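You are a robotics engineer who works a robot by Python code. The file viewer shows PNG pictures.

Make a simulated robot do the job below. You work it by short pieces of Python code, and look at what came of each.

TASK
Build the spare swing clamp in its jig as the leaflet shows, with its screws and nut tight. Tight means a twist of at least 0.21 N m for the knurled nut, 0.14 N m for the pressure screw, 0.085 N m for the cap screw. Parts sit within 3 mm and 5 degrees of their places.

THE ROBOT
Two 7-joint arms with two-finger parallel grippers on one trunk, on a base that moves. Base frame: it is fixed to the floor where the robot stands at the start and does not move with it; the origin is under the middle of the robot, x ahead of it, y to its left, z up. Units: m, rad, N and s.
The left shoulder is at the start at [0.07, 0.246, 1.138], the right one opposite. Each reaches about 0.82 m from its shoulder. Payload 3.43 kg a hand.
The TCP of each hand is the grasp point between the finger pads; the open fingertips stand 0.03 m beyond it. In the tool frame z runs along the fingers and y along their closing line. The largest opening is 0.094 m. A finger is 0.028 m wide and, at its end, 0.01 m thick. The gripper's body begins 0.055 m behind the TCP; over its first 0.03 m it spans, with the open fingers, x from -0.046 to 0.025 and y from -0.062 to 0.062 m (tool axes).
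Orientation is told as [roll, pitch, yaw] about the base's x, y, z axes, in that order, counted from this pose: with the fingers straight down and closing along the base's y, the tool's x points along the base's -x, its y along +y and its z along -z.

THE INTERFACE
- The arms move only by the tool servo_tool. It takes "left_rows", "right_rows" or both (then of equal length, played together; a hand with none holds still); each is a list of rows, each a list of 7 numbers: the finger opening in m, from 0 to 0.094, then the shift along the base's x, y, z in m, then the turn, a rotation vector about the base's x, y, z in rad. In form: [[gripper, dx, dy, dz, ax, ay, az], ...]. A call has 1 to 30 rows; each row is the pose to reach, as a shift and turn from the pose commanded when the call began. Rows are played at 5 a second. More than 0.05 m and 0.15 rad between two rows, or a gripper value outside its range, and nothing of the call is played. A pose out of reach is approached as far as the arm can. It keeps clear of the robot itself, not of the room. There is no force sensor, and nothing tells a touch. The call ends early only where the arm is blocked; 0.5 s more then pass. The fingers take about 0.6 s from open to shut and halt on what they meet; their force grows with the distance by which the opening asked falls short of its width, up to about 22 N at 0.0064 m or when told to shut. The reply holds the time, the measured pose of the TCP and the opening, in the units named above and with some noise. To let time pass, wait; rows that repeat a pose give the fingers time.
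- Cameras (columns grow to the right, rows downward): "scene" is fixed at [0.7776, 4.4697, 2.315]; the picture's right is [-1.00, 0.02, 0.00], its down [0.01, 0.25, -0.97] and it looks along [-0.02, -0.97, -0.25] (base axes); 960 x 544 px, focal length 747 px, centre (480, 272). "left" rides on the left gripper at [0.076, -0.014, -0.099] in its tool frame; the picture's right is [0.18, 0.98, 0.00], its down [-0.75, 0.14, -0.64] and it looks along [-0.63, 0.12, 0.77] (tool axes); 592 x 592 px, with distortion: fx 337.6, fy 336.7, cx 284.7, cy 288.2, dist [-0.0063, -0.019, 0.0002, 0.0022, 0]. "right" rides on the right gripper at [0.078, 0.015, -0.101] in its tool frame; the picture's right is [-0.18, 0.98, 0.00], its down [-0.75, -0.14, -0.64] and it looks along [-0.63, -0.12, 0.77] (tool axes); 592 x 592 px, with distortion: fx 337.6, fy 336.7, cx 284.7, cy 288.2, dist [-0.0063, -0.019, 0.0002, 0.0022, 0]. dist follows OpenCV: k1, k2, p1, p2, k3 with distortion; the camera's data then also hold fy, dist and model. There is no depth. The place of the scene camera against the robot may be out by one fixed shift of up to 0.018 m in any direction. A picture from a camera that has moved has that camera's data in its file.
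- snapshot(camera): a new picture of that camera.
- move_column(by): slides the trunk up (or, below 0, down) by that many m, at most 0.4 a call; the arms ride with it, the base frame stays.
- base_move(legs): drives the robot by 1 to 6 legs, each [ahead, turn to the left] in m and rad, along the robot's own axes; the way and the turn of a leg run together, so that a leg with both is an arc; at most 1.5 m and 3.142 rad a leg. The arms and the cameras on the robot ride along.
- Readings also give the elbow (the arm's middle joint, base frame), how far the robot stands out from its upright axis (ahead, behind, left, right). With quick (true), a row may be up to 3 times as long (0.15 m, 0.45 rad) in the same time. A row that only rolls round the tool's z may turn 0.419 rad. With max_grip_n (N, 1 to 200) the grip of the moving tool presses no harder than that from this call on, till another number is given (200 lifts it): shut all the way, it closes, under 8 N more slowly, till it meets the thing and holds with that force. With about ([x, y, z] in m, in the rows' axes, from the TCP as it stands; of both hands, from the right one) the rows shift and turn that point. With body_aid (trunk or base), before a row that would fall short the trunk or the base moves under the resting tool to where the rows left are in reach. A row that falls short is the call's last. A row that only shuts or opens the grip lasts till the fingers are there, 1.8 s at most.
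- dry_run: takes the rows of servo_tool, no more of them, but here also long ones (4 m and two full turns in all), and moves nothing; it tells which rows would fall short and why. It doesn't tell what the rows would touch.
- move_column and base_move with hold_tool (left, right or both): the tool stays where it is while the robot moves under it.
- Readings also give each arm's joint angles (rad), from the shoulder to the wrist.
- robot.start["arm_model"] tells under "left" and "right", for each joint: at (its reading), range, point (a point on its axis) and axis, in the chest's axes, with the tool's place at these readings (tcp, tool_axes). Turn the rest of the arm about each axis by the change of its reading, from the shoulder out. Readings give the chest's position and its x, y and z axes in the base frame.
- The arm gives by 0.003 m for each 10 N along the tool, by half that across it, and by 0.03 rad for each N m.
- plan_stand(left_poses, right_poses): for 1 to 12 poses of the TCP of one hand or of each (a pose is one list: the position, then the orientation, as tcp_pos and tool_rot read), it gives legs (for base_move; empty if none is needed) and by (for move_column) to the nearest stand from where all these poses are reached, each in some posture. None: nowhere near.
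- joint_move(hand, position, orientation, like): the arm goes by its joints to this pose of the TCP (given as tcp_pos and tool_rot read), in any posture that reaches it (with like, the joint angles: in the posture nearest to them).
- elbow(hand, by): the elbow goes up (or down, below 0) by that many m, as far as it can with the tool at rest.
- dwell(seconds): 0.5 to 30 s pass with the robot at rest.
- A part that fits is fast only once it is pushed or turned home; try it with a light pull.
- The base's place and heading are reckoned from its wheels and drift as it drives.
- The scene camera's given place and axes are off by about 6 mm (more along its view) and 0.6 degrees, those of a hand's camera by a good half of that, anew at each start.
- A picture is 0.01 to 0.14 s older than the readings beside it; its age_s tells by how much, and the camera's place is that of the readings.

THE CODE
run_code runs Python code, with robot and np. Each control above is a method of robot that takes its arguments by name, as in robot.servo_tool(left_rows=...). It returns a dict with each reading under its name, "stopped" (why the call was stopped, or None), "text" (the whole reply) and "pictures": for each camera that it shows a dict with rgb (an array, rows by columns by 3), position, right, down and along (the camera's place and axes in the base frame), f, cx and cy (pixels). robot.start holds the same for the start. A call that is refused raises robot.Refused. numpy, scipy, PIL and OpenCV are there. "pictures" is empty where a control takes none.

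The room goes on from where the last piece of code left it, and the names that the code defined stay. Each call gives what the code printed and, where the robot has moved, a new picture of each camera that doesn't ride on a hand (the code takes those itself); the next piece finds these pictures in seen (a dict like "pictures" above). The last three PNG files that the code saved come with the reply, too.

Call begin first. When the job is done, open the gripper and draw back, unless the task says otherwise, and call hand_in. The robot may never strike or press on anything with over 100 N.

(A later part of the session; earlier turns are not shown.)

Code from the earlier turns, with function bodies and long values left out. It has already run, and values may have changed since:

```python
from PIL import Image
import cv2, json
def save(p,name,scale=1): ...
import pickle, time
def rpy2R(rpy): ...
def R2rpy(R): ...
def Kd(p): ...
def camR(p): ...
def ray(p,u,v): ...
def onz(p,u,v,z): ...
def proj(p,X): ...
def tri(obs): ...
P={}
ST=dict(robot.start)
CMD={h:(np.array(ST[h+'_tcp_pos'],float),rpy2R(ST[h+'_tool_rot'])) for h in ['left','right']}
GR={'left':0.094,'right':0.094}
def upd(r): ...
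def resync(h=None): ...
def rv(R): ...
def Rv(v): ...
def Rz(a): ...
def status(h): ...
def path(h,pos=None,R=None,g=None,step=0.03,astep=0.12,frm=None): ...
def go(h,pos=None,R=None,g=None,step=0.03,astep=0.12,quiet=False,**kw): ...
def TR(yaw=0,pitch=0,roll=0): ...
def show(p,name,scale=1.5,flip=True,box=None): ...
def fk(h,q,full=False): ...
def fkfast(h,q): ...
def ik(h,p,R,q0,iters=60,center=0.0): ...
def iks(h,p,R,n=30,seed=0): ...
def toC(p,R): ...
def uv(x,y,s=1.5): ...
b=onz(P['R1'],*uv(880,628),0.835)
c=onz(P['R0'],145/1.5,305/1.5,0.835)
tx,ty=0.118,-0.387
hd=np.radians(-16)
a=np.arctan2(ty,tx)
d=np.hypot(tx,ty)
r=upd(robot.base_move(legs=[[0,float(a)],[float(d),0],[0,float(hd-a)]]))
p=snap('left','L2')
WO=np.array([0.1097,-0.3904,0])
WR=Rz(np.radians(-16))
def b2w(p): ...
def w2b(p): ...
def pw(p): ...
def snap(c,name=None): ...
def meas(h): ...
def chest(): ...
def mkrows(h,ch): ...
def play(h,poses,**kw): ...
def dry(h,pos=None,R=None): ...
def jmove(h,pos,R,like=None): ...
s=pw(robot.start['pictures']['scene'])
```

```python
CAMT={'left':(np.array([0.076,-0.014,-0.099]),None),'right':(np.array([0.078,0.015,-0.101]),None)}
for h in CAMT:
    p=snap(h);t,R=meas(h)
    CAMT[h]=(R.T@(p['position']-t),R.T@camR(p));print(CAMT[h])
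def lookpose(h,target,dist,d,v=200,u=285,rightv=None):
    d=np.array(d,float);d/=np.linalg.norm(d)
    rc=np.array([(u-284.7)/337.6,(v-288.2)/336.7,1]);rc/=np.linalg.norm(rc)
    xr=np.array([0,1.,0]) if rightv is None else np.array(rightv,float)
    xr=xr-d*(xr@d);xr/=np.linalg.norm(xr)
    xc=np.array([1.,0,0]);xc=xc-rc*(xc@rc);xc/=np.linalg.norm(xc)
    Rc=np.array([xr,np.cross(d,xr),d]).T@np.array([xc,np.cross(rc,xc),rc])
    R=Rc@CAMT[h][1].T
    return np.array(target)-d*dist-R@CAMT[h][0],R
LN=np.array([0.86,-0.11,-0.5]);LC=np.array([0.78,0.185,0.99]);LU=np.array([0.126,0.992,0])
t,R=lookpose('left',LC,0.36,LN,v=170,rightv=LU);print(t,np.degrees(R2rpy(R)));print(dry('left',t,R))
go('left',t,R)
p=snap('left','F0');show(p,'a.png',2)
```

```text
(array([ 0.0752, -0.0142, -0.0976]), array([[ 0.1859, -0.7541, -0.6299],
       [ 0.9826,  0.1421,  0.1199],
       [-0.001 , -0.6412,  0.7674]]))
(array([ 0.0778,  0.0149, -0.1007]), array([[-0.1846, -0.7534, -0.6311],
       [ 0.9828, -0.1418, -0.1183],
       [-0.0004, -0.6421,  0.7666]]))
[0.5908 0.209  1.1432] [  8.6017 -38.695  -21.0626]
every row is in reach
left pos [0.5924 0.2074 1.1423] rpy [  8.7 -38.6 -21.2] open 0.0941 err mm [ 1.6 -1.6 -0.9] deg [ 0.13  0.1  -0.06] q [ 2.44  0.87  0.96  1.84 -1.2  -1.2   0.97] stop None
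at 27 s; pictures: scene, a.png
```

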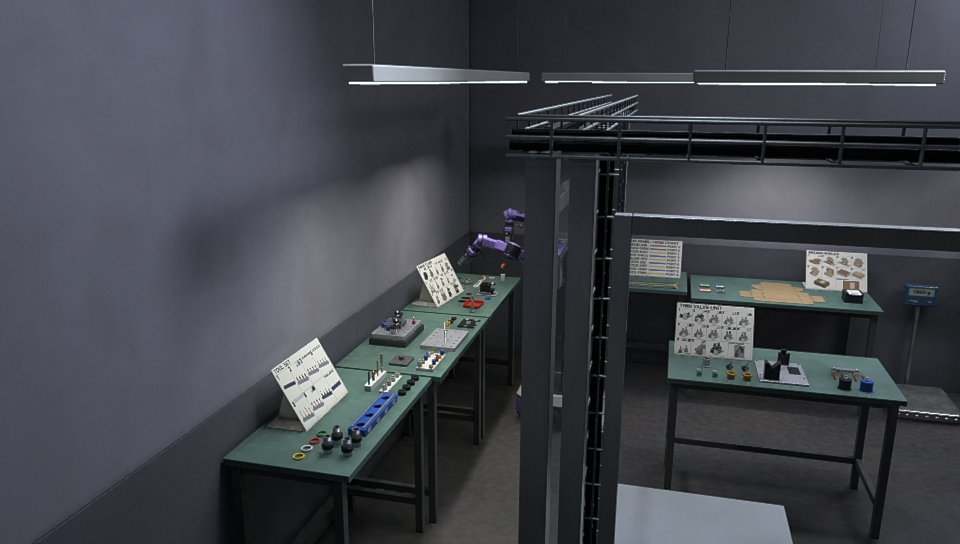

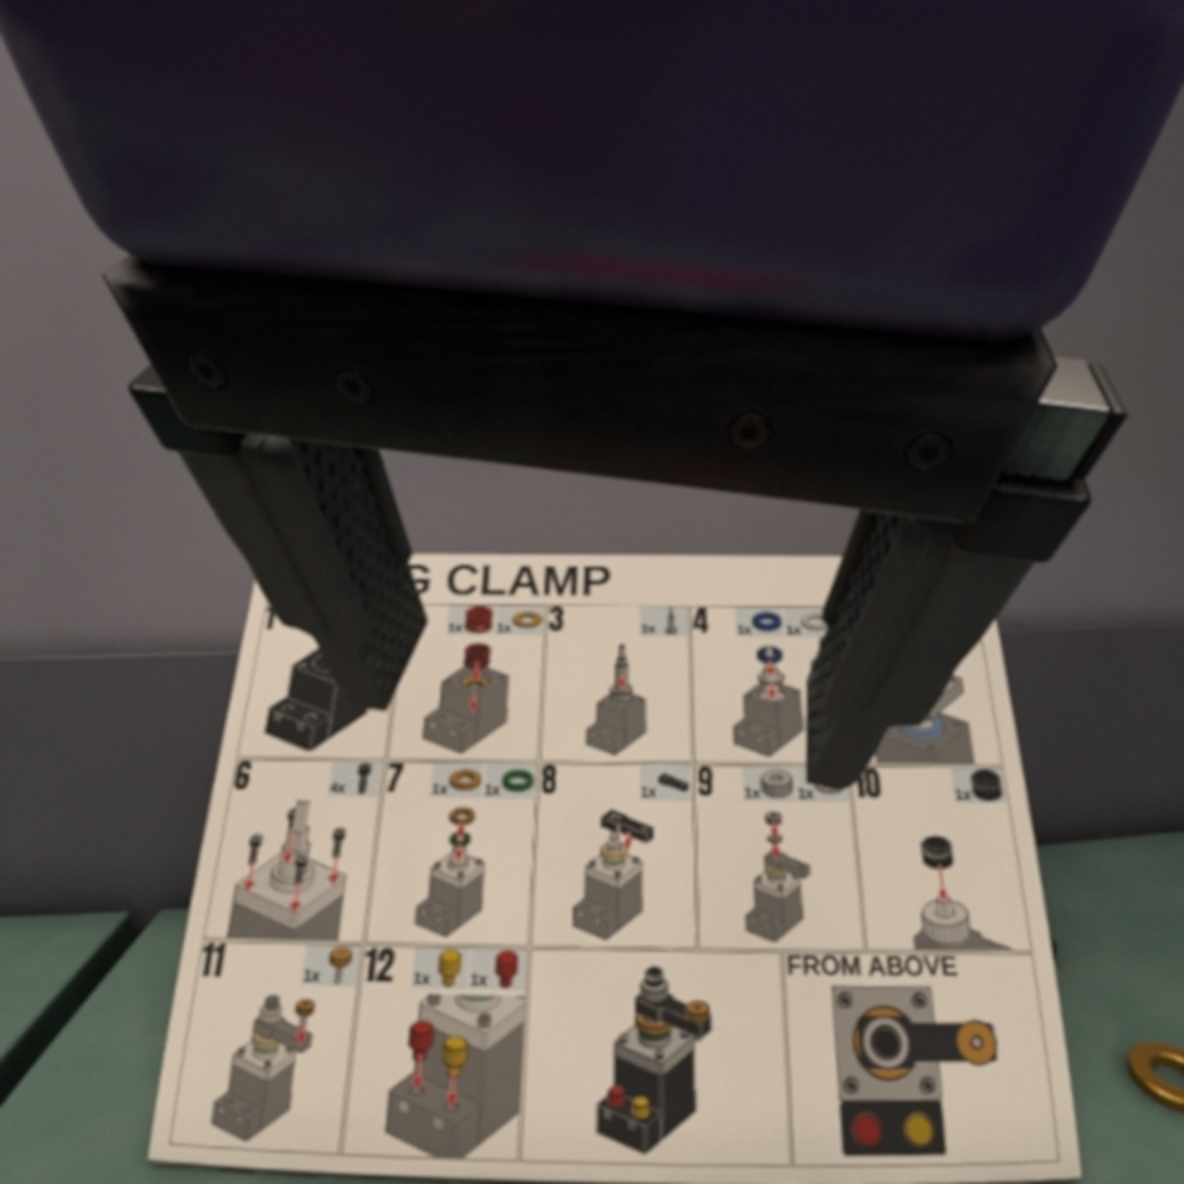

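```python
F0=P['F0']
bl,e=tri([(F0,*uv(148,1160,2)),(P['L2'],*uv(310,400)),(P['L1'],*uv(355,648,1.8))]);print(bl,e)
br,e=tri([(F0,*uv(1081,1176,2)),(P['R2'],*uv(162,503)),(P['L1'],*uv(672,620,1.8))]);print(br,e)
m1,e=tri([(F0,*uv(781,950,2)),(P['L1'],*uv(579,557,1.8)),(P['L2'],*uv(579,373))]);print(m1,e)
m2,e=tri([(F0,*uv(546,606,2)),(P['L1'],*uv(483,429,1.8))]);print(m2,e)
n=np.cross(br-bl,m2-bl);n/=np.linalg.norm(n);print(n,(m1-bl)@n)
def onpl(p,u,v,o,n):
    r=ray(p,u,v);c=p['position'];return c+r*((o-c)@n)/(r@n)
LU=(bl-br);LU[2]=0;LU/=np.linalg.norm(LU);LN=-n if n[0]<0 else n
PAN={1:(320,680),2:(470,680),3:(617,680),4:(770,680),5:(930,680),6:(295,850),7:(455,850),8:(615,850),9:(778,850),10:(940,850),11:(270,1045),12:(440,1045),13:(650,1055),14:(915,1055)}
PANX={k:onpl(F0,*uv(*v,2),bl,n) for k,v in PAN.items()}
print(PANX)
```

```text
[0.7325 0.4004 0.8695] [[3.1, -4.4], [-0.8, 3.6], [-0.7, -1.3]]
[ 0.6755 -0.0138  0.8628] [[-1.1, -2.2], [0.8, 2.9], [-0.4, -1.1]]
[0.7275 0.1145 0.9553] [[0.2, -3.5], [-0.7, -0.5], [-0.1, 3.1]]
[0.841  0.2135 1.0996] [[-0.2, 0.6], [0.1, -0.3]]
[-0.8614  0.1105  0.4958] 0.01531353054824697
{1: array([0.8353, 0.3349, 1.0626]), 2: array([0.8251, 0.2554, 1.0625]), 3: array([0.815 , 0.1775, 1.0623]), 4: array([0.8044, 0.0961, 1.0621]), 5: array([0.7932, 0.0103, 1.0618]), 6: array([0.7931, 0.341 , 0.9879]), 7: array([0.783 , 0.2625, 0.9879]), 8: array([0.7729, 0.1842, 0.9877]), 9: array([0.7624, 0.1041, 0.9873]), 10: array([0.7517, 0.0238, 0.9867]), 11: array([0.7512, 0.346 , 0.9141]), 12: array([0.7416, 0.2686, 0.9146]), 13: array([0.7273, 0.1741, 0.9109]), 14: array([0.711 , 0.0537, 0.9094])}
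at 27 s; pictures: none, as the robot has not moved
```

```python
def avgsnap(c,n=4,name=None):
    ps=[snap(c) for i in range(n)]
    p=dict(ps[0]);p['rgb']=np.mean([q['rgb'].astype(np.float32) for q in ps],0).round().astype(np.uint8)
    for k in ['position','right','down','along']:p[k]=np.mean([q[k] for q in ps],0)
    if name:P[name]=p
    return p
def rect(p,o,ex,ey,w,h,res):
    xs=(np.arange(int(w/res))+.5)*res-w/2;ys=(np.arange(int(h/res))+.5)*res-h/2
    X=np.array(o)+xs[None,:,None]*np.array(ex)+ys[:,None,None]*np.array(ey)
    K,d=Kd(p);Xc=(X-p['position'])@camR(p);x=Xc[...,0]/Xc[...,2];y=Xc[...,1]/Xc[...,2];r2=x*x+y*y
    f=1+d[0]*r2+d[1]*r2*r2
    xd=x*f+2*d[2]*x*y+d[3]*(r2+2*x*x);yd=y*f+d[2]*(r2+2*y*y)+2*d[3]*x*y
    return cv2.remap(p['rgb'],(K[0,0]*xd+K[0,2]).astype(np.float32),(K[1,1]*yd+K[1,2]).astype(np.float32),cv2.INTER_CUBIC)
def sharp(a,s=3,k=1.0):
    a=a.astype(np.float32);return np.clip(a+k*(a-cv2.GaussianBlur(a,(0,0),s)),0,255).astype(np.uint8)
LD=np.cross(LN,-LU); LD*= -np.sign(LD[2])
def panel(k,dist=0.2):
    t,R=lookpose('left',PANX[k],dist,LN,v=225,u=295,rightv=LU)
    d=dry('left',t,R)
    if 'every' not in d: print(k,d);return None
    go('left',t,R,quiet=True)
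    p=avgsnap('left',3,'F%d'%k)
    return sharp(rect(p,PANX[k],-LU,LD,0.1,0.1,0.0002),5,1.0)
ims=[panel(k) for k in [3,2,1,6,7,8]]
Image.fromarray(np.vstack([np.hstack([ims[2],ims[1],ims[0]]),np.hstack(ims[3:])])).save('a.png')
```

```text
1 left hand would fall short: row 1 (row 1: the arm is stretched; short by 0.02 m and 0.0 rad; the last pose is in reach with the trunk moved by 0.05 m; with body_aid the robot looks for a place from which the rows are in reach)
Traceback (most recent call last):
  File "code14", line 25, in <module>
    Image.fromarray(np.vstack([np.hstack([ims[2],ims[1],ims[0]]),np.hstack(ims[3:])])).save('a.png')
                               ~~~~~~~~~^^^^^^^^^^^^^^^^^^^^^^^^
ValueError: all the input arrays must have same number of dimensions, but the array at index 0 has 1 dimension(s) and the array at index 1 has 3 dimension(s)
at 35 s; pictures: scene
```

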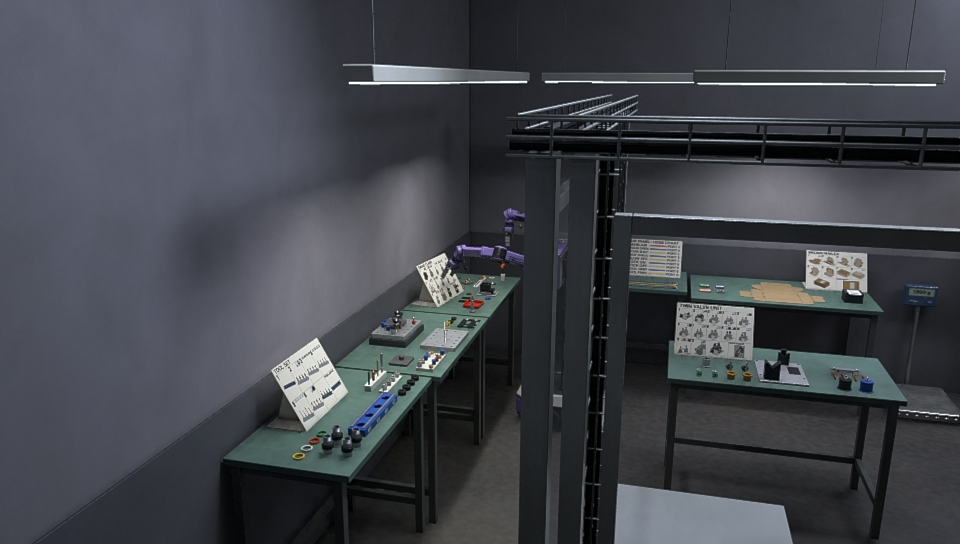

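```python
ims[2]=panel(1,0.235)
Image.fromarray(np.vstack([np.hstack([ims[2],ims[1],ims[0]]),np.hstack(ims[3:])])).save('a.png')
```

```text
at 37 s; pictures: scene, a.png
```

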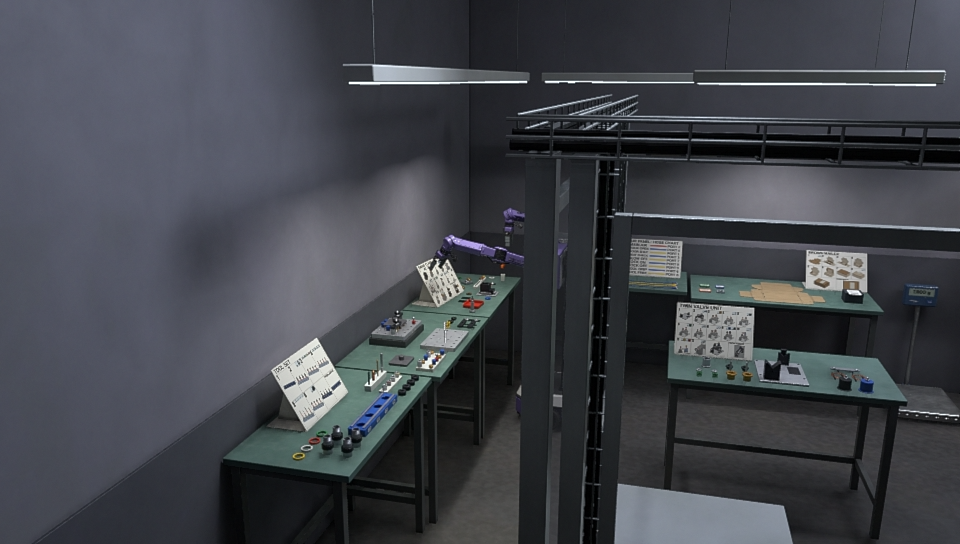

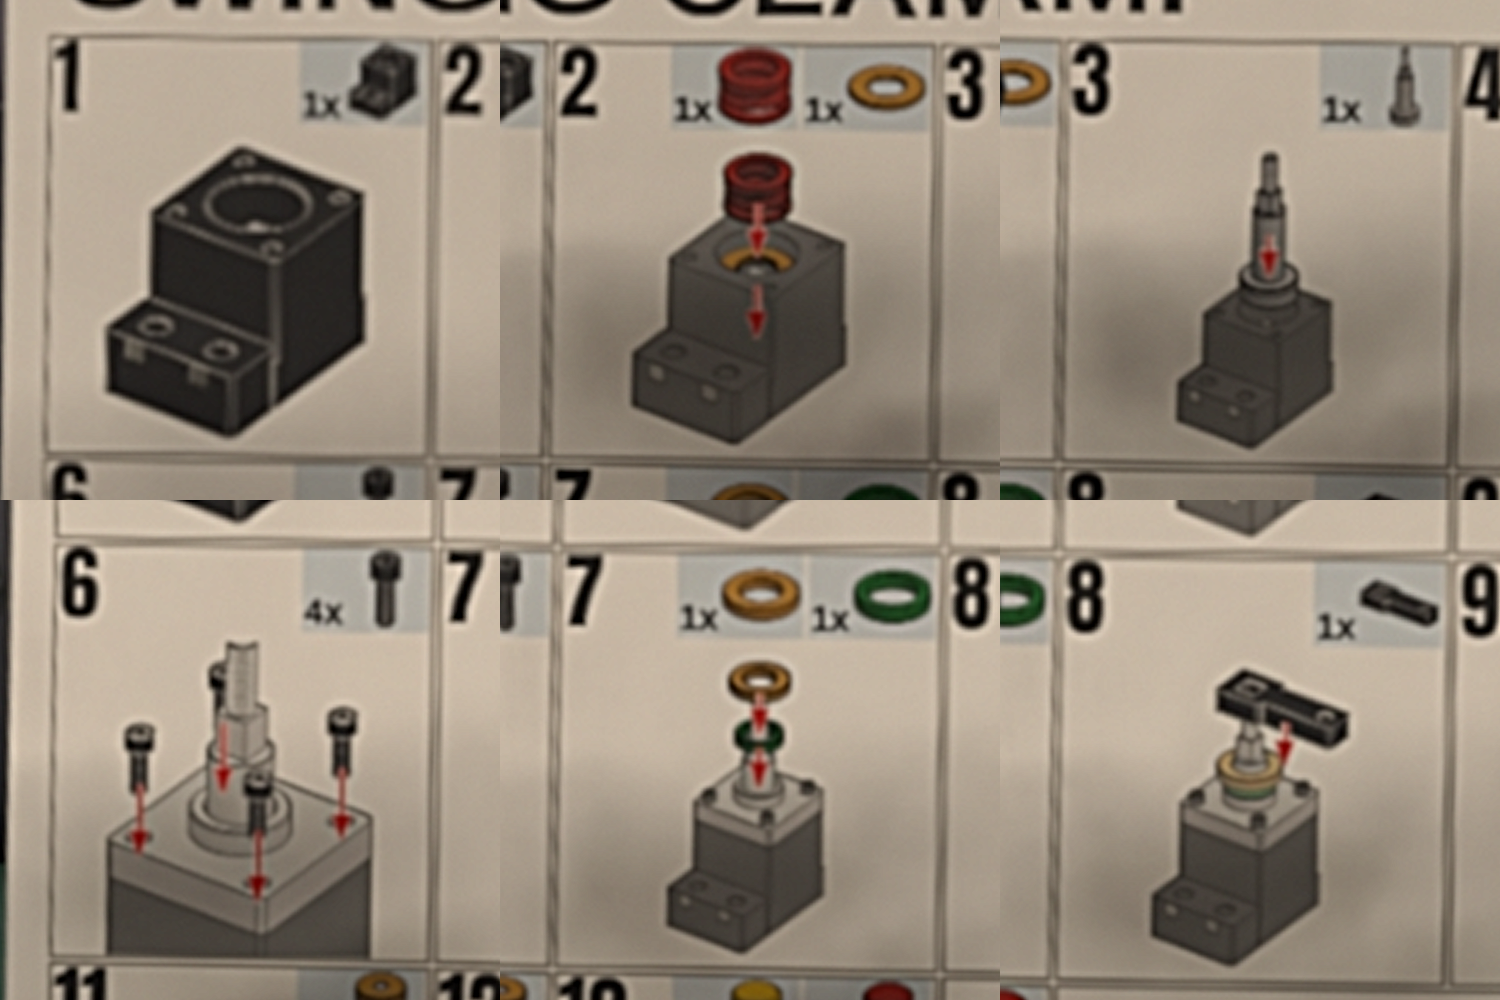

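```python
I={}
for k in [4,5,10,9,12,11,13,14]:
    I[k]=panel(k,0.2 if k<11 else 0.205)
    if I[k] is None: I[k]=np.zeros((500,500,3),np.uint8)
Image.fromarray(np.vstack([np.hstack([I[4],I[5]]),np.hstack([I[9],I[10]])])).resize((1300,1300),Image.BICUBIC).save('a.png')
Image.fromarray(np.vstack([np.hstack([I[11],I[12]]),np.hstack([I[13],I[14]])])).resize((1300,1300),Image.BICUBIC).save('b.png')
status('left')
```

```text
left pos [0.6479 0.0594 0.9653] rpy [  5.6 -30.5 -21. ] open 0.0941 err mm [-0.9  1.6 -1.6] deg [-0.04  0.05 -0.02] q [ 2.04  0.29  0.89  1.44 -1.26 -0.92  1.08] stop None
at 50 s; pictures: scene, a.png, b.png
```

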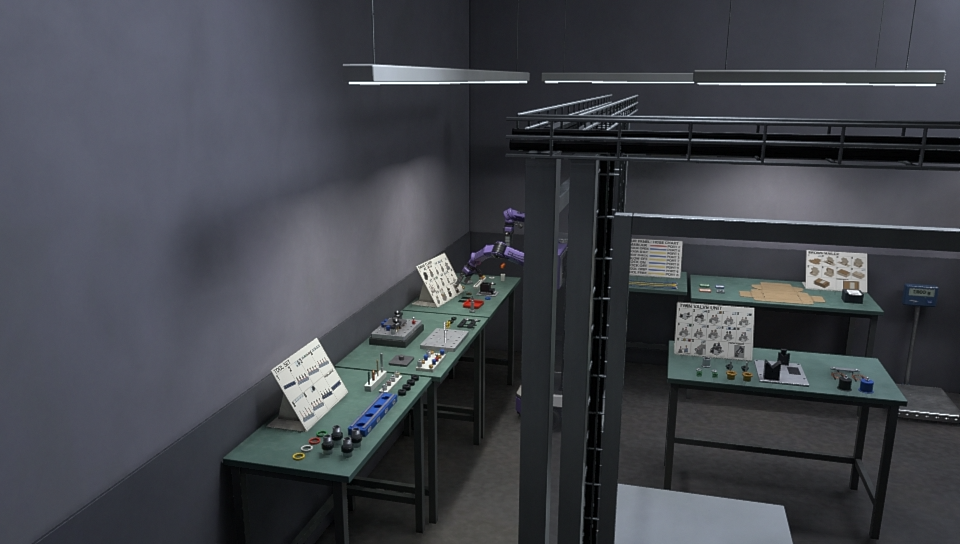

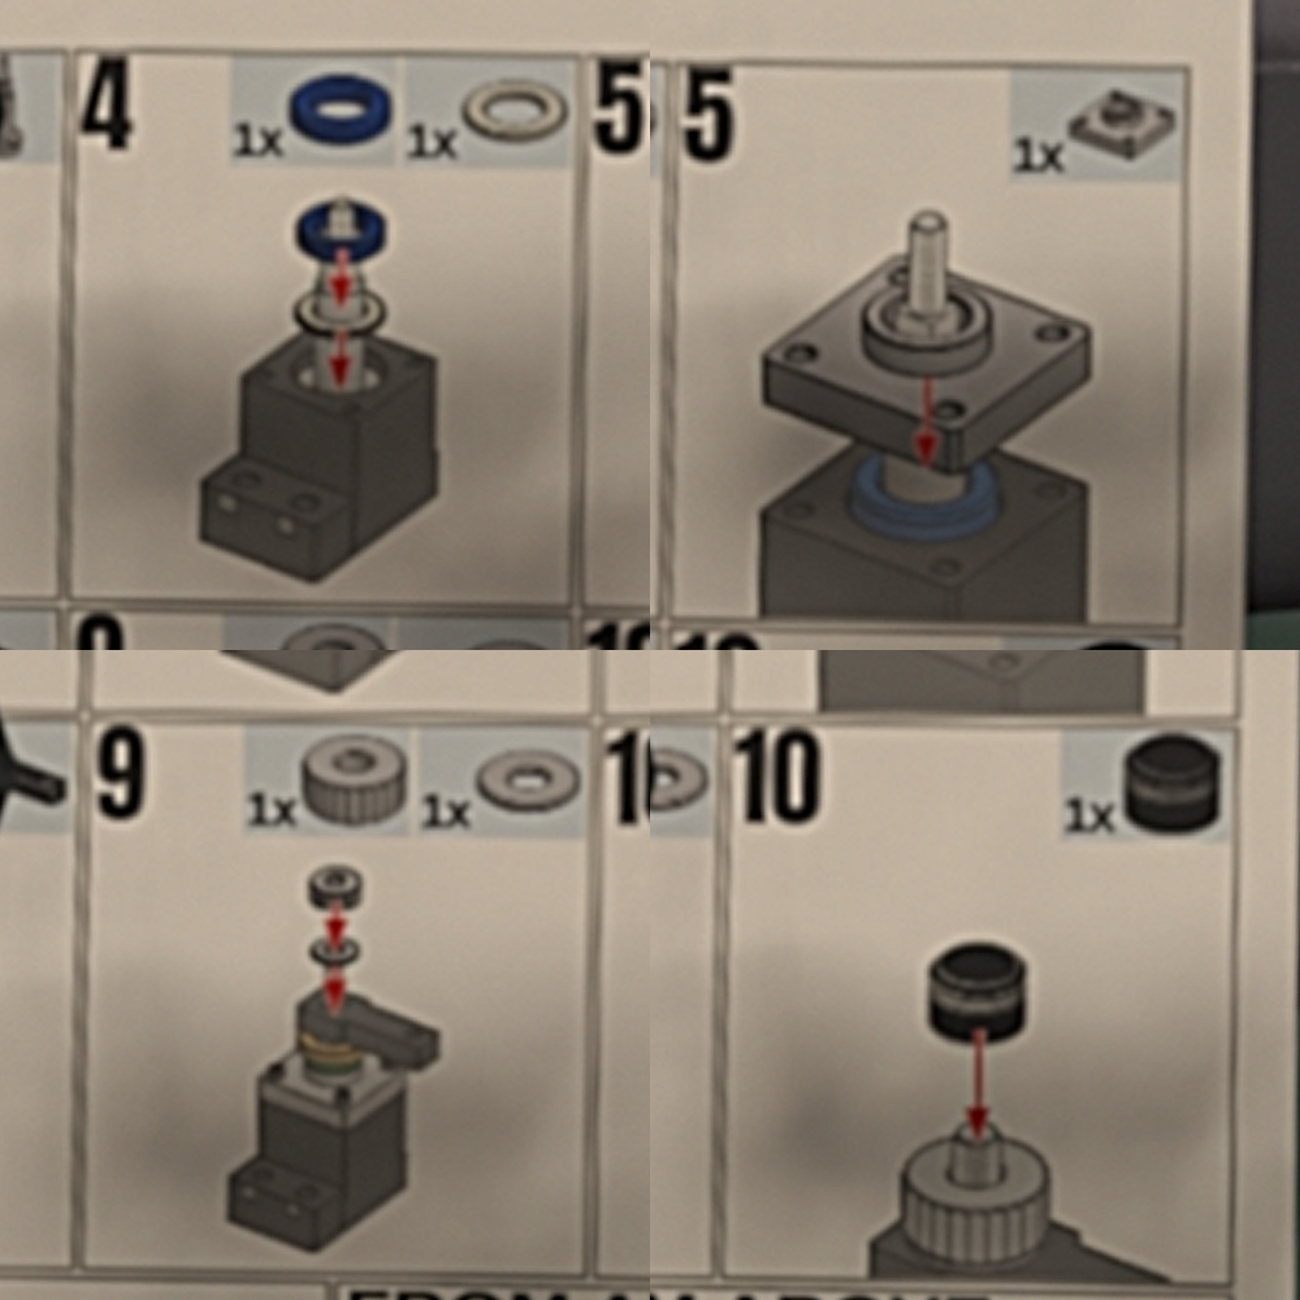

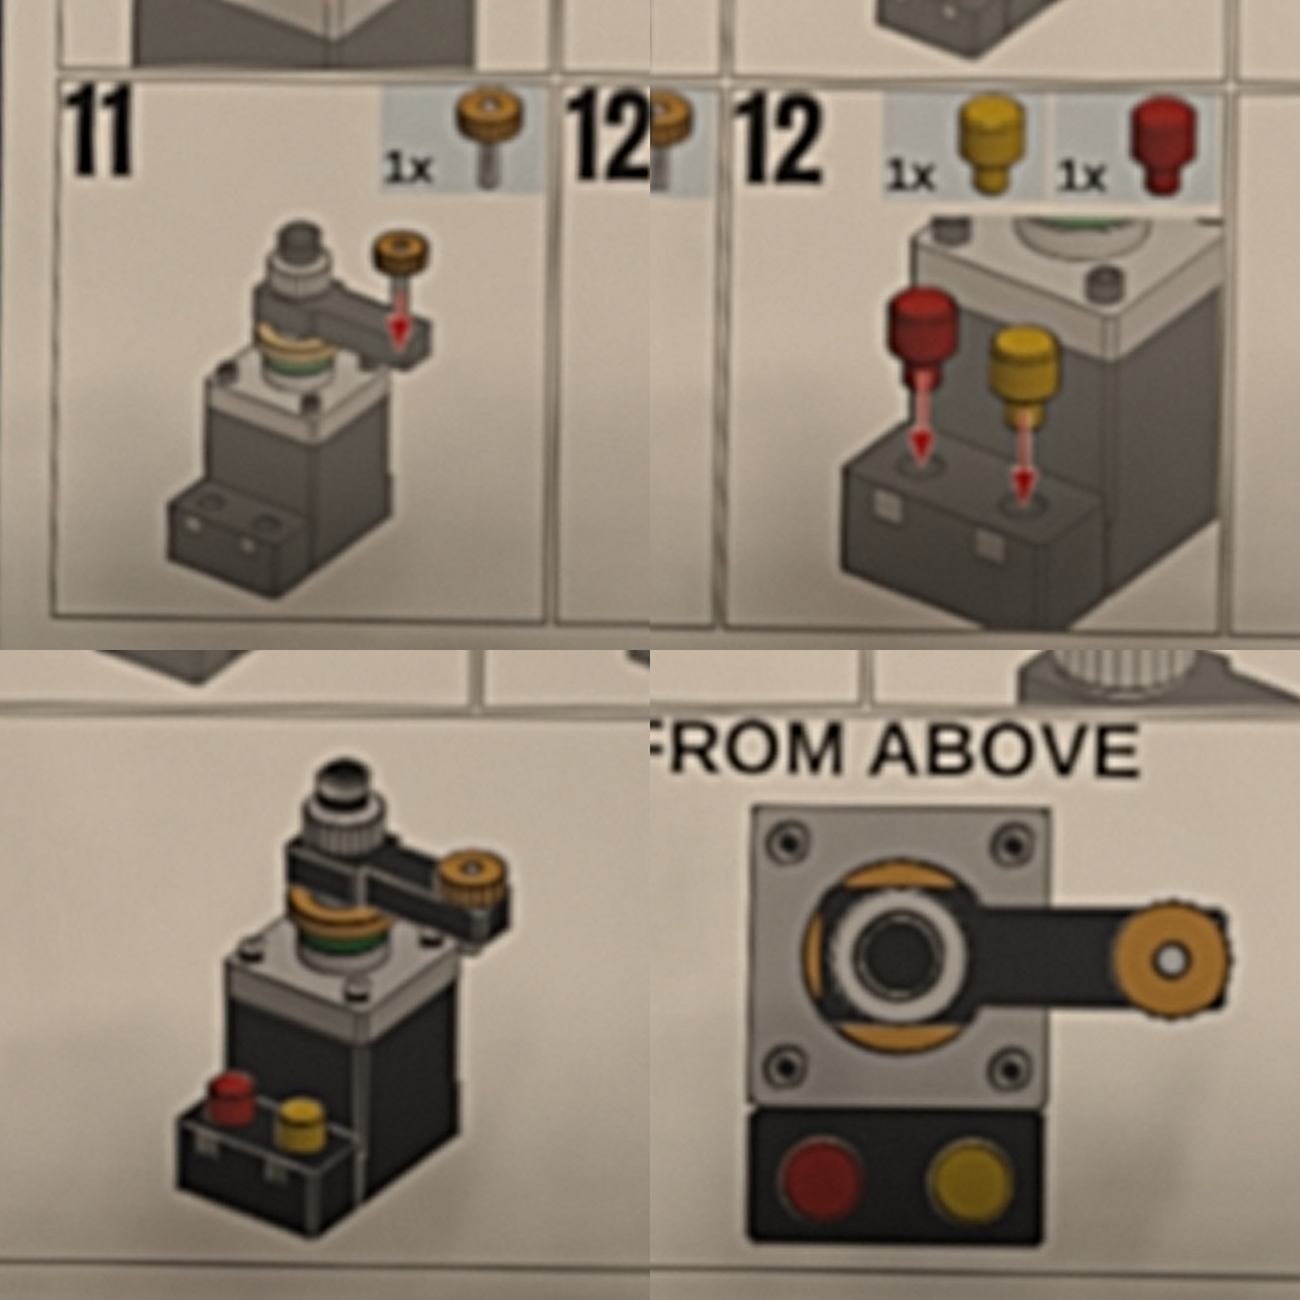

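```python
go('left',[0.55,0.15,1.08],TR(-10,-10))
go('left',[0.45,0.3,1.1],TR(0))
def lookat(h,tg,dist,d=(0.3,0,-1),v=200,name=None,rightv=None,n=3,u=285):
    t,R=lookpose(h,tg,dist,d,v=v,u=u,rightv=rightv)
    dd=dry(h,t,R)
    if 'every' not in dd: print(dd);return None
    go(h,t,R,quiet=True);return avgsnap(h,n,name)
p=lookat('right',[0.62,-0.2,0.85],0.38,(0.35,0,-1),v=150,name='S1');status('right')
if p: show(p,'a.png',2)
p=lookat('right',[0.75,-0.25,0.85],0.38,(0.55,0,-1),v=150,name='S2');status('right')
if p: show(p,'b.png',2)
```

```text
left pos [0.5508 0.1489 1.0787] rpy [ -0.2 -10.2 -10.1] open 0.0941 err mm [ 0.8 -1.1 -1.3] deg [-0.26 -0.16 -0.11] q [ 2.35  0.57  0.92  1.64 -0.62 -1.49  1.09] stop None
left pos [0.4505 0.3    1.0986] rpy [-0.2  0.1 -0. ] open 0.0941 err mm [ 0.5 -0.  -1.4] deg [-0.17  0.06 -0.04] q [ 2.72  1.02  0.65  1.92 -0.44 -1.87  1.24] stop None
right pos [ 0.5759 -0.201   1.1114] rpy [-0.7 -1.4 10.4] open 0.0939 err mm [-0.6 -0.6  1.1] deg [-0.35  0.12 -0.25] q [ 2.14  0.56  1.16  1.32 -0.47 -1.96  1.11] stop None
right pos [ 0.6645 -0.2498  1.099 ] rpy [ -2.1 -10.8  10.7] open 0.0939 err mm [ 0.4  0.6 -0.5] deg [ 0.05  0.21 -0.08] q [ 2.    0.49  1.21  0.98 -0.69 -1.8   0.8 ] stop None
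at 57 s; pictures: scene, a.png, b.png
```

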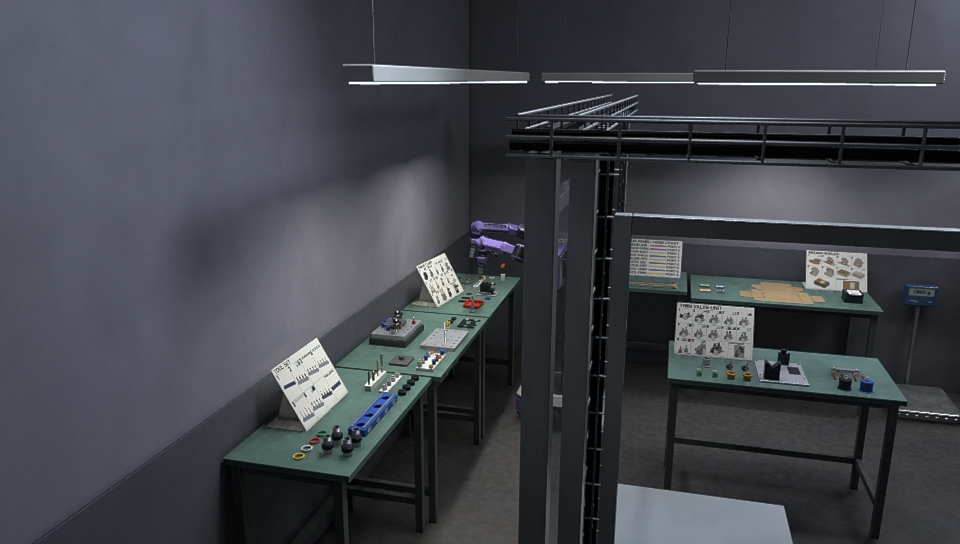

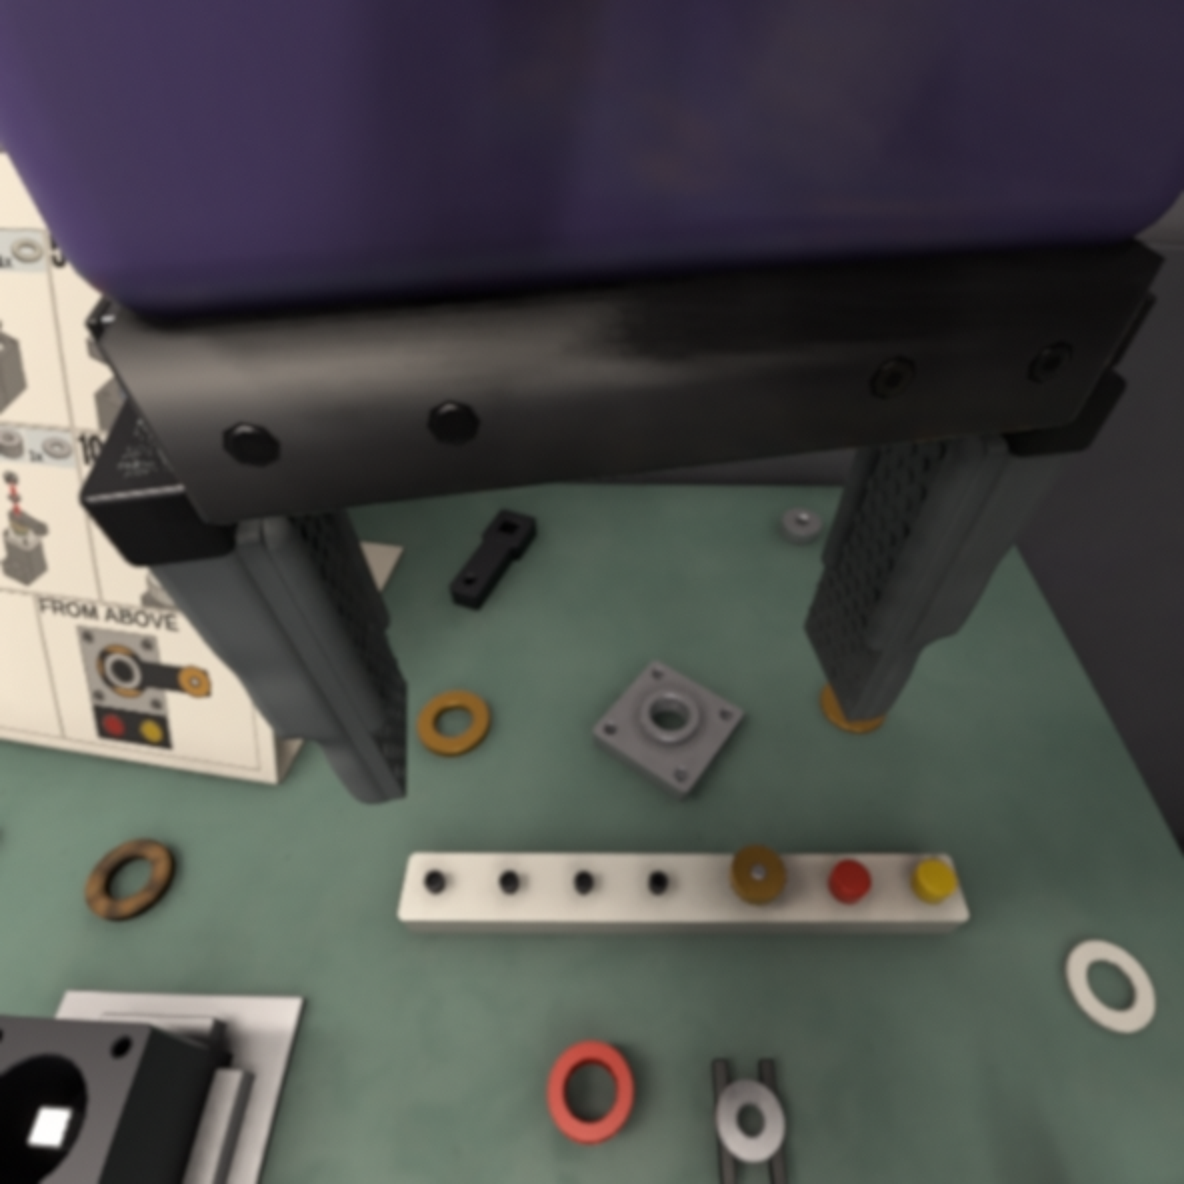

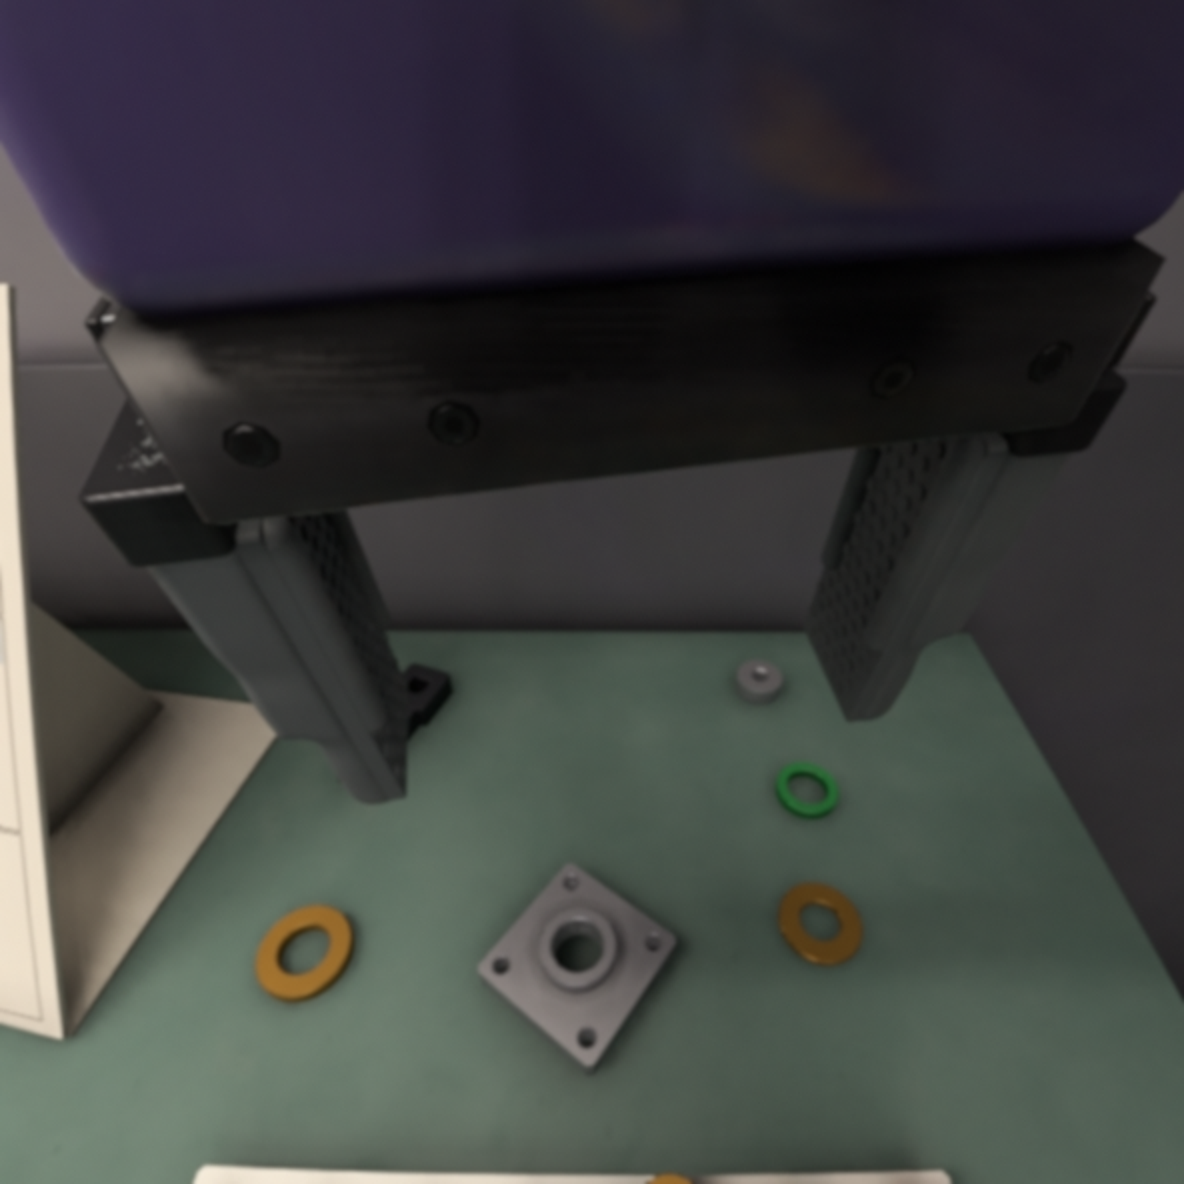

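```python
t0=time.time()
ps=[snap('right') for i in range(12)]
print(time.time()-t0)
X=np.array([p['position'] for p in ps]);print(X.mean(0),X.std(0)*1000)
W=np.array([rv(camR(p)@camR(ps[0]).T) for p in ps]);print(W.std(0))
print(np.std([p['rgb'].astype(float) for p in ps],0).mean())
rs=[robot.dwell(seconds=0.5) for i in range(6)]
for r in rs: print(r['time'],r['right_tcp_pos'],r['right_tool_rot'],r['right_joint angles'],r['chest position'],r['robot x, y, heading'],r['right_opening'])
print(w2b(CMD['right'][0]),R2rpy(WR@CMD['right'][1]))
print(robot.snapshot(camera='right')['text'])
```

```text
9.854232549667358
[ 0.5674 -0.2485  1.1826] [0. 0. 0.]
[0. 0. 0.]
1.7300594518964723
57.5 [0.6791, -0.8152, 1.0997] [-0.038, -0.189, -0.093] [2.007, 0.49, 1.21, 0.979, -0.691, -1.803, 0.803] [0.1126, -0.3898, 1.1381] [0.1134, -0.3918, -0.296] 0.0939
58.0 [0.6791, -0.8152, 1.0998] [-0.038, -0.191, -0.093] [2.007, 0.49, 1.21, 0.979, -0.691, -1.803, 0.803] [0.1126, -0.3898, 1.1381] [0.1134, -0.3918, -0.296] 0.0939
58.5 [0.6791, -0.8152, 1.0997] [-0.038, -0.189, -0.093] [2.007, 0.49, 1.21, 0.979, -0.691, -1.803, 0.803] [0.1126, -0.3898, 1.1381] [0.1134, -0.3918, -0.296] 0.0939
59.0 [0.6791, -0.8152, 1.0997] [-0.038, -0.189, -0.093] [2.007, 0.49, 1.21, 0.979, -0.691, -1.803, 0.803] [0.1126, -0.3898, 1.1381] [0.1134, -0.3918, -0.296] 0.0939
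59.5 [0.6791, -0.8152, 1.0997] [-0.038, -0.189, -0.093] [2.007, 0.49, 1.21, 0.979, -0.691, -1.803, 0.803] [0.1126, -0.3898, 1.1381] [0.1134, -0.3918, -0.296] 0.0939
60.0 [0.6791, -0.8152, 1.0997] [-0.038, -0.189, -0.093] [2.007, 0.49, 1.21, 0.979, -0.691, -1.803, 0.803] [0.1126, -0.3898, 1.1381] [0.1134, -0.3918, -0.296] 0.0939
[ 0.6791 -0.8142  1.0995] [-0.0375 -0.1915 -0.0903]
taken
at 60 s; pictures: scene
```

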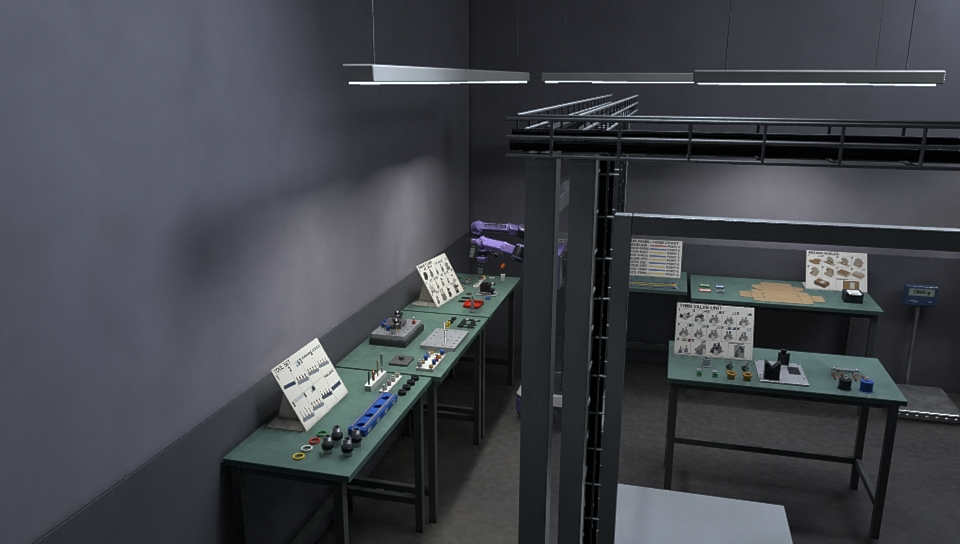

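```python
def snap(c,name=None):
    p=pw(robot.snapshot(camera=c)['pictures'][c]);p['cam']=c;p['tcp']=meas(c);p['cmd']=CMD[c];p['q']=np.array(ST[c+'_joint angles']);p['open']=ST[c+'_opening']
    if name: P[name]=p
    return p
CAL=[]
views=[(0.55,-0.25,1.08,0,0,0),(0.5,-0.22,1.06,0,-10,0),(0.58,-0.2,1.06,-40,-10,0),(0.62,-0.22,1.06,-80,-10,0),(0.62,-0.28,1.1,-110,-5,0),(0.6,-0.3,1.1,-70,-25,0),(0.62,-0.3,1.08,-20,-5,15),(0.56,-0.32,1.08,20,-20,0),(0.6,-0.32,1.08,50,-10,0),(0.6,-0.3,1.08,85,-10,0),(0.62,-0.25,1.08,110,-10,0),(0.58,-0.2,1.08,60,-25,0),(0.5,-0.25,1.08,20,-25,-15),(0.5,-0.3,1.15,0,-15,15),(0.64,-0.3,1.05,0,-15,0),(0.55,-0.15,1.03,0,-15,0),(0.5,-0.05,1.08,-20,-15,0)]
for x,y,z,ya,pi,ro in views:
    R=TR(ya,pi,ro);d=dry('right',[x,y,z],R)
    if 'every' not in d: print((x,y,z,ya,pi,ro),d[:120]);continue
    go('right',[x,y,z],R,quiet=True,astep=0.14);upd(robot.dwell(seconds=0.5))
    CAL.append(snap('right'))
print(len(CAL));status('right')
def sheet(ps,n=5,s=296):
    ims=[cv2.resize(p['rgb'][::-1,::-1],(s,s),interpolation=cv2.INTER_AREA) for p in ps]
    while len(ims)%n: ims.append(np.zeros_like(ims[0]))
    return np.vstack([np.hstack(ims[i:i+n]) for i in range(0,len(ims),n)])
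Image.fromarray(sheet(CAL)).save('a.png')
for p in CAL:
    t,R=p['tcp'];print((R.T@(p['position']-t)*1000).round(1),(rv(R.T@camR(p)@CAMT['right'][1].T)*1000).round(1),((t-p['cmd'][0])*1000).round(1))
```

```text
17
right pos [ 0.501 -0.051  1.08 ] rpy [ -0.1 -15.  -19.8] open 0.0939 err mm [ 1. -1.  0.] deg [-0.06  0.01  0.18] q [ 2.3   0.34  1.11  1.7  -0.7  -1.59  1.99] stop None
[  76.5   13.8 -100.1] [-0.5 -0.2  3.2] [-0.8  1.3 -0.1]
[  78.    14.1 -100.8] [0.  0.4 0.1] [-1.  -0.2  0.8]
[  78.1   13.5 -101.1] [-0.7 -0.  -1.6] [-0.7  0.9  0.5]
[  77.9   14.8 -101. ] [-0.1  0.3 -1.4] [-1.3 -0.4  0.6]
[  79.    13.9 -101.7] [ 0.3 -1.  -2.4] [ 0.3 -0.1  0.6]
[  78.3   13.4 -102.1] [ 0.1 -0.6 -0.6] [ 0.7 -0.7  0.4]
[  79.    15.9 -100.4] [ 2.1  1.7 -0.4] [ 1.9 -0.7  1.2]
[ 79.6  14.5 -99.5] [-0.3  0.9 -2.1] [ 0.4 -0.   2.1]
[  78.6   14.6 -100.5] [ 0.9 -2.4 -0.4] [-0.3  0.3 -0.1]
[  77.6   17.2 -101.9] [-0.8  0.1 -3.9] [ 0.4  1.  -0.6]
[  77.1   13.1 -100.3] [0.6 0.3 0.1] [-1.3 -0.8 -0.6]
[  77.1   14.8 -100. ] [ 0.7 -0.5  0.2] [ 0.7 -0.6  0.9]
[  77.2   14.8 -101.9] [-0.6 -0.  -0. ] [-0.7 -0.2 -0.4]
[  76.9   14.3 -100. ] [ 0.6 -0.1  0.5] [-1.1  0.2  1. ]
[  78.4   15.3 -100.5] [ 0.1 -1.2  1.2] [ 0.7 -1.4  0.6]
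[  78.5   16.7 -101.1] [ 3.3  0.1 -1.6] [ 0.5 -1.   0.8]
[  81.1   14.8 -101.5] [ 0.9  1.4 -1.9] [ 1. -1.  0.]
at 96 s; pictures: scene, a.png
```

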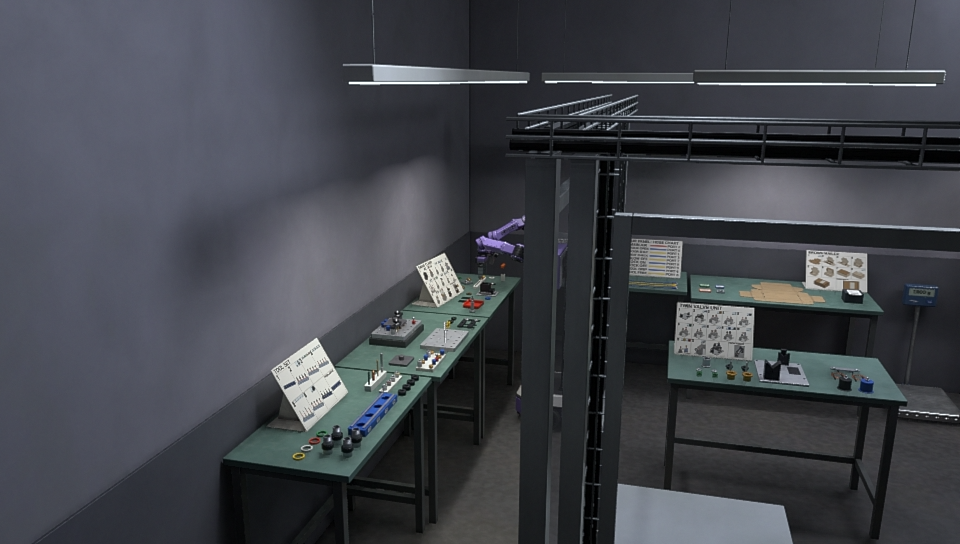

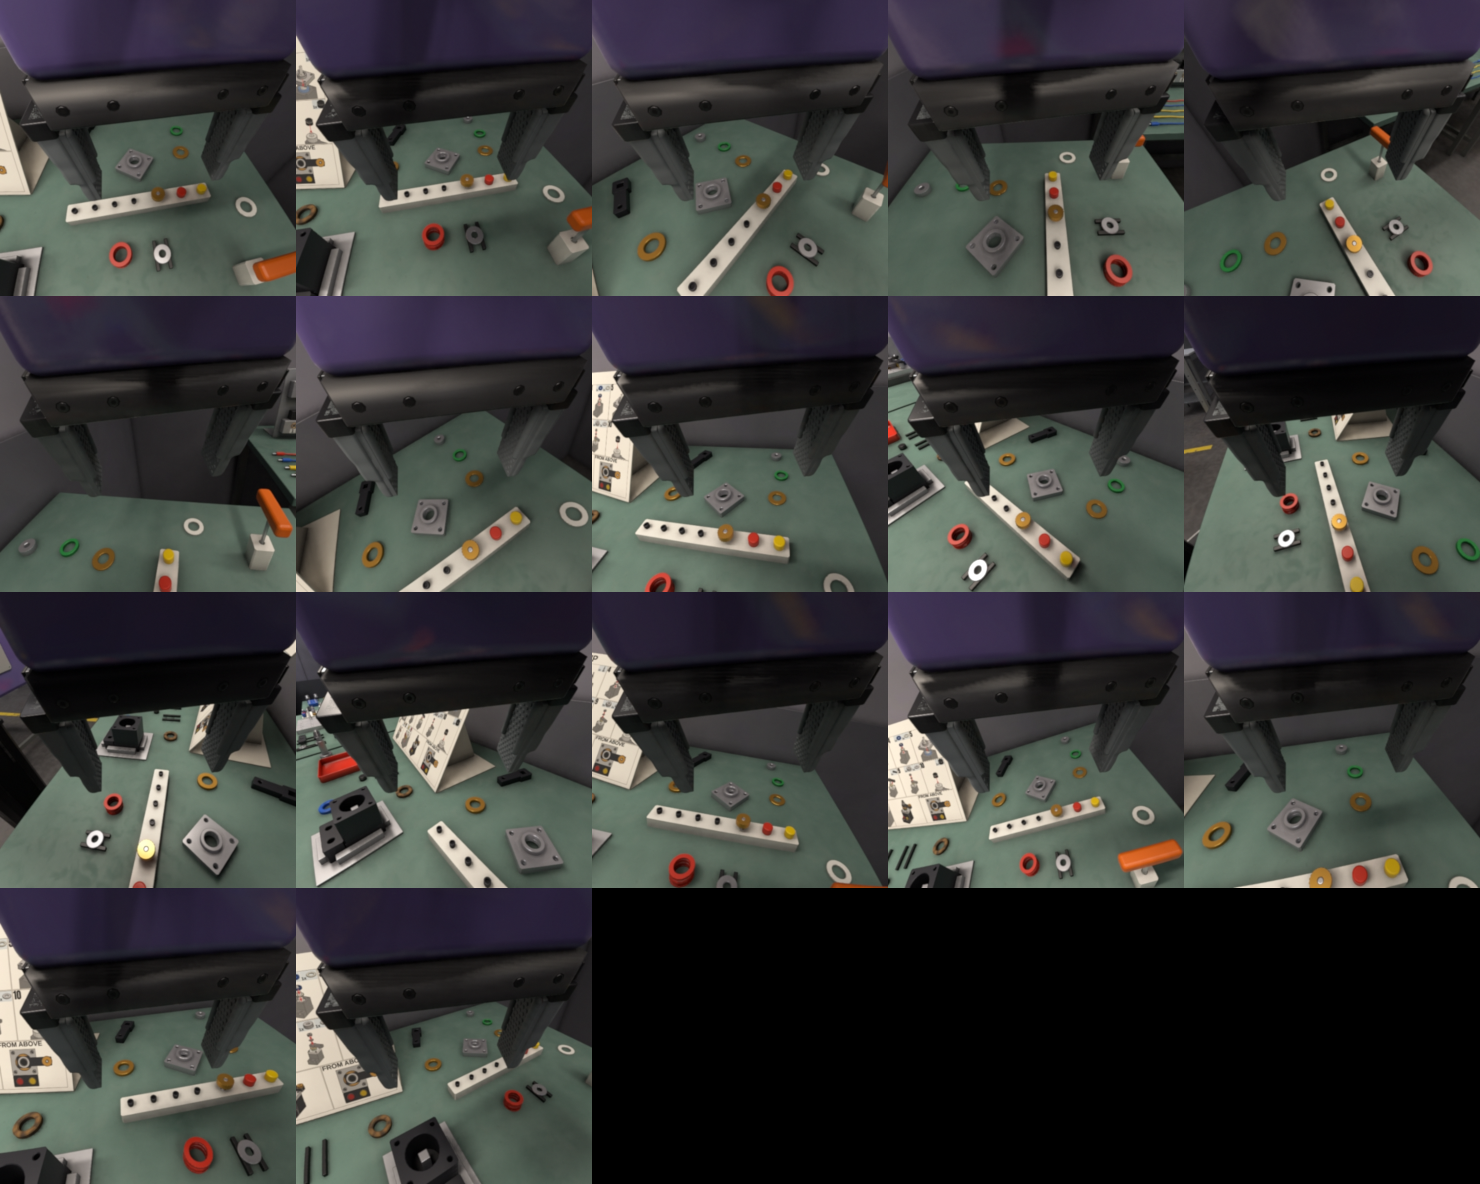

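```python
S1=P['S1'];S2=P['S2']
LM0={'white':onz(S1,*uv(1110,985,2),0.851),'thin':onz(S2,*uv(820,923,2),0.851),'green':onz(S2,*uv(807,790,2),0.852),'thick':onz(S1,*uv(453,722,2),0.852),
'red':onz(S1,*uv(849,881,2),0.876),'yellow':onz(S1,*uv(934,880,2),0.876),'spring':onz(S1,*uv(591,1091,2),0.859),'rust':onz(S1,*uv(130,879,2),0.852),
's1':onz(S1,*uv(435,881,2),0.872),'s2':onz(S1,*uv(510,881,2),0.872),'s3':onz(S1,*uv(583,881,2),0.872),'s4':onz(S1,*uv(657,881,2),0.872),'press':onz(S1,*uv(758,874,2),0.88),'nut':onz(S2,*uv(759,681,2),0.855),'washer':onz(S1,*uv(750,1120,2),0.855)}
for k,v in LM0.items():print(k,v)
def top(p,c,w=0.06,res=0.0003,h=None):
    # picture up = +x, right = -y
    return rect(p,c,[0,-1,0],[-1,0,0],w,h or w,res)
rows=[]
for k in LM0:
    rows.append(np.hstack([top(p,LM0[k],0.06,0.00075) for p in CAL]))
Image.fromarray(np.vstack(rows)).save('a.png')
```

```text
white [ 0.5662 -0.442   0.851 ]
thin [ 0.7262 -0.3523  0.851 ]
green [ 0.8042 -0.3628  0.852 ]
thick [ 0.7139 -0.1044  0.852 ]
red [ 0.6093 -0.3166  0.876 ]
yellow [ 0.6095 -0.3586  0.876 ]
spring [ 0.5272 -0.1927  0.859 ]
rust [0.6179 0.0491 0.852 ]
s1 [ 0.6112 -0.1149  0.872 ]
s2 [ 0.6112 -0.1515  0.872 ]
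s3 [ 0.6112 -0.1872  0.872 ]
s4 [ 0.6111 -0.2234  0.872 ]
press [ 0.6115 -0.2718  0.88  ]
nut [ 0.8903 -0.3488  0.855 ]
washer [ 0.5168 -0.2598  0.855 ]
at 96 s; pictures: a.png
```

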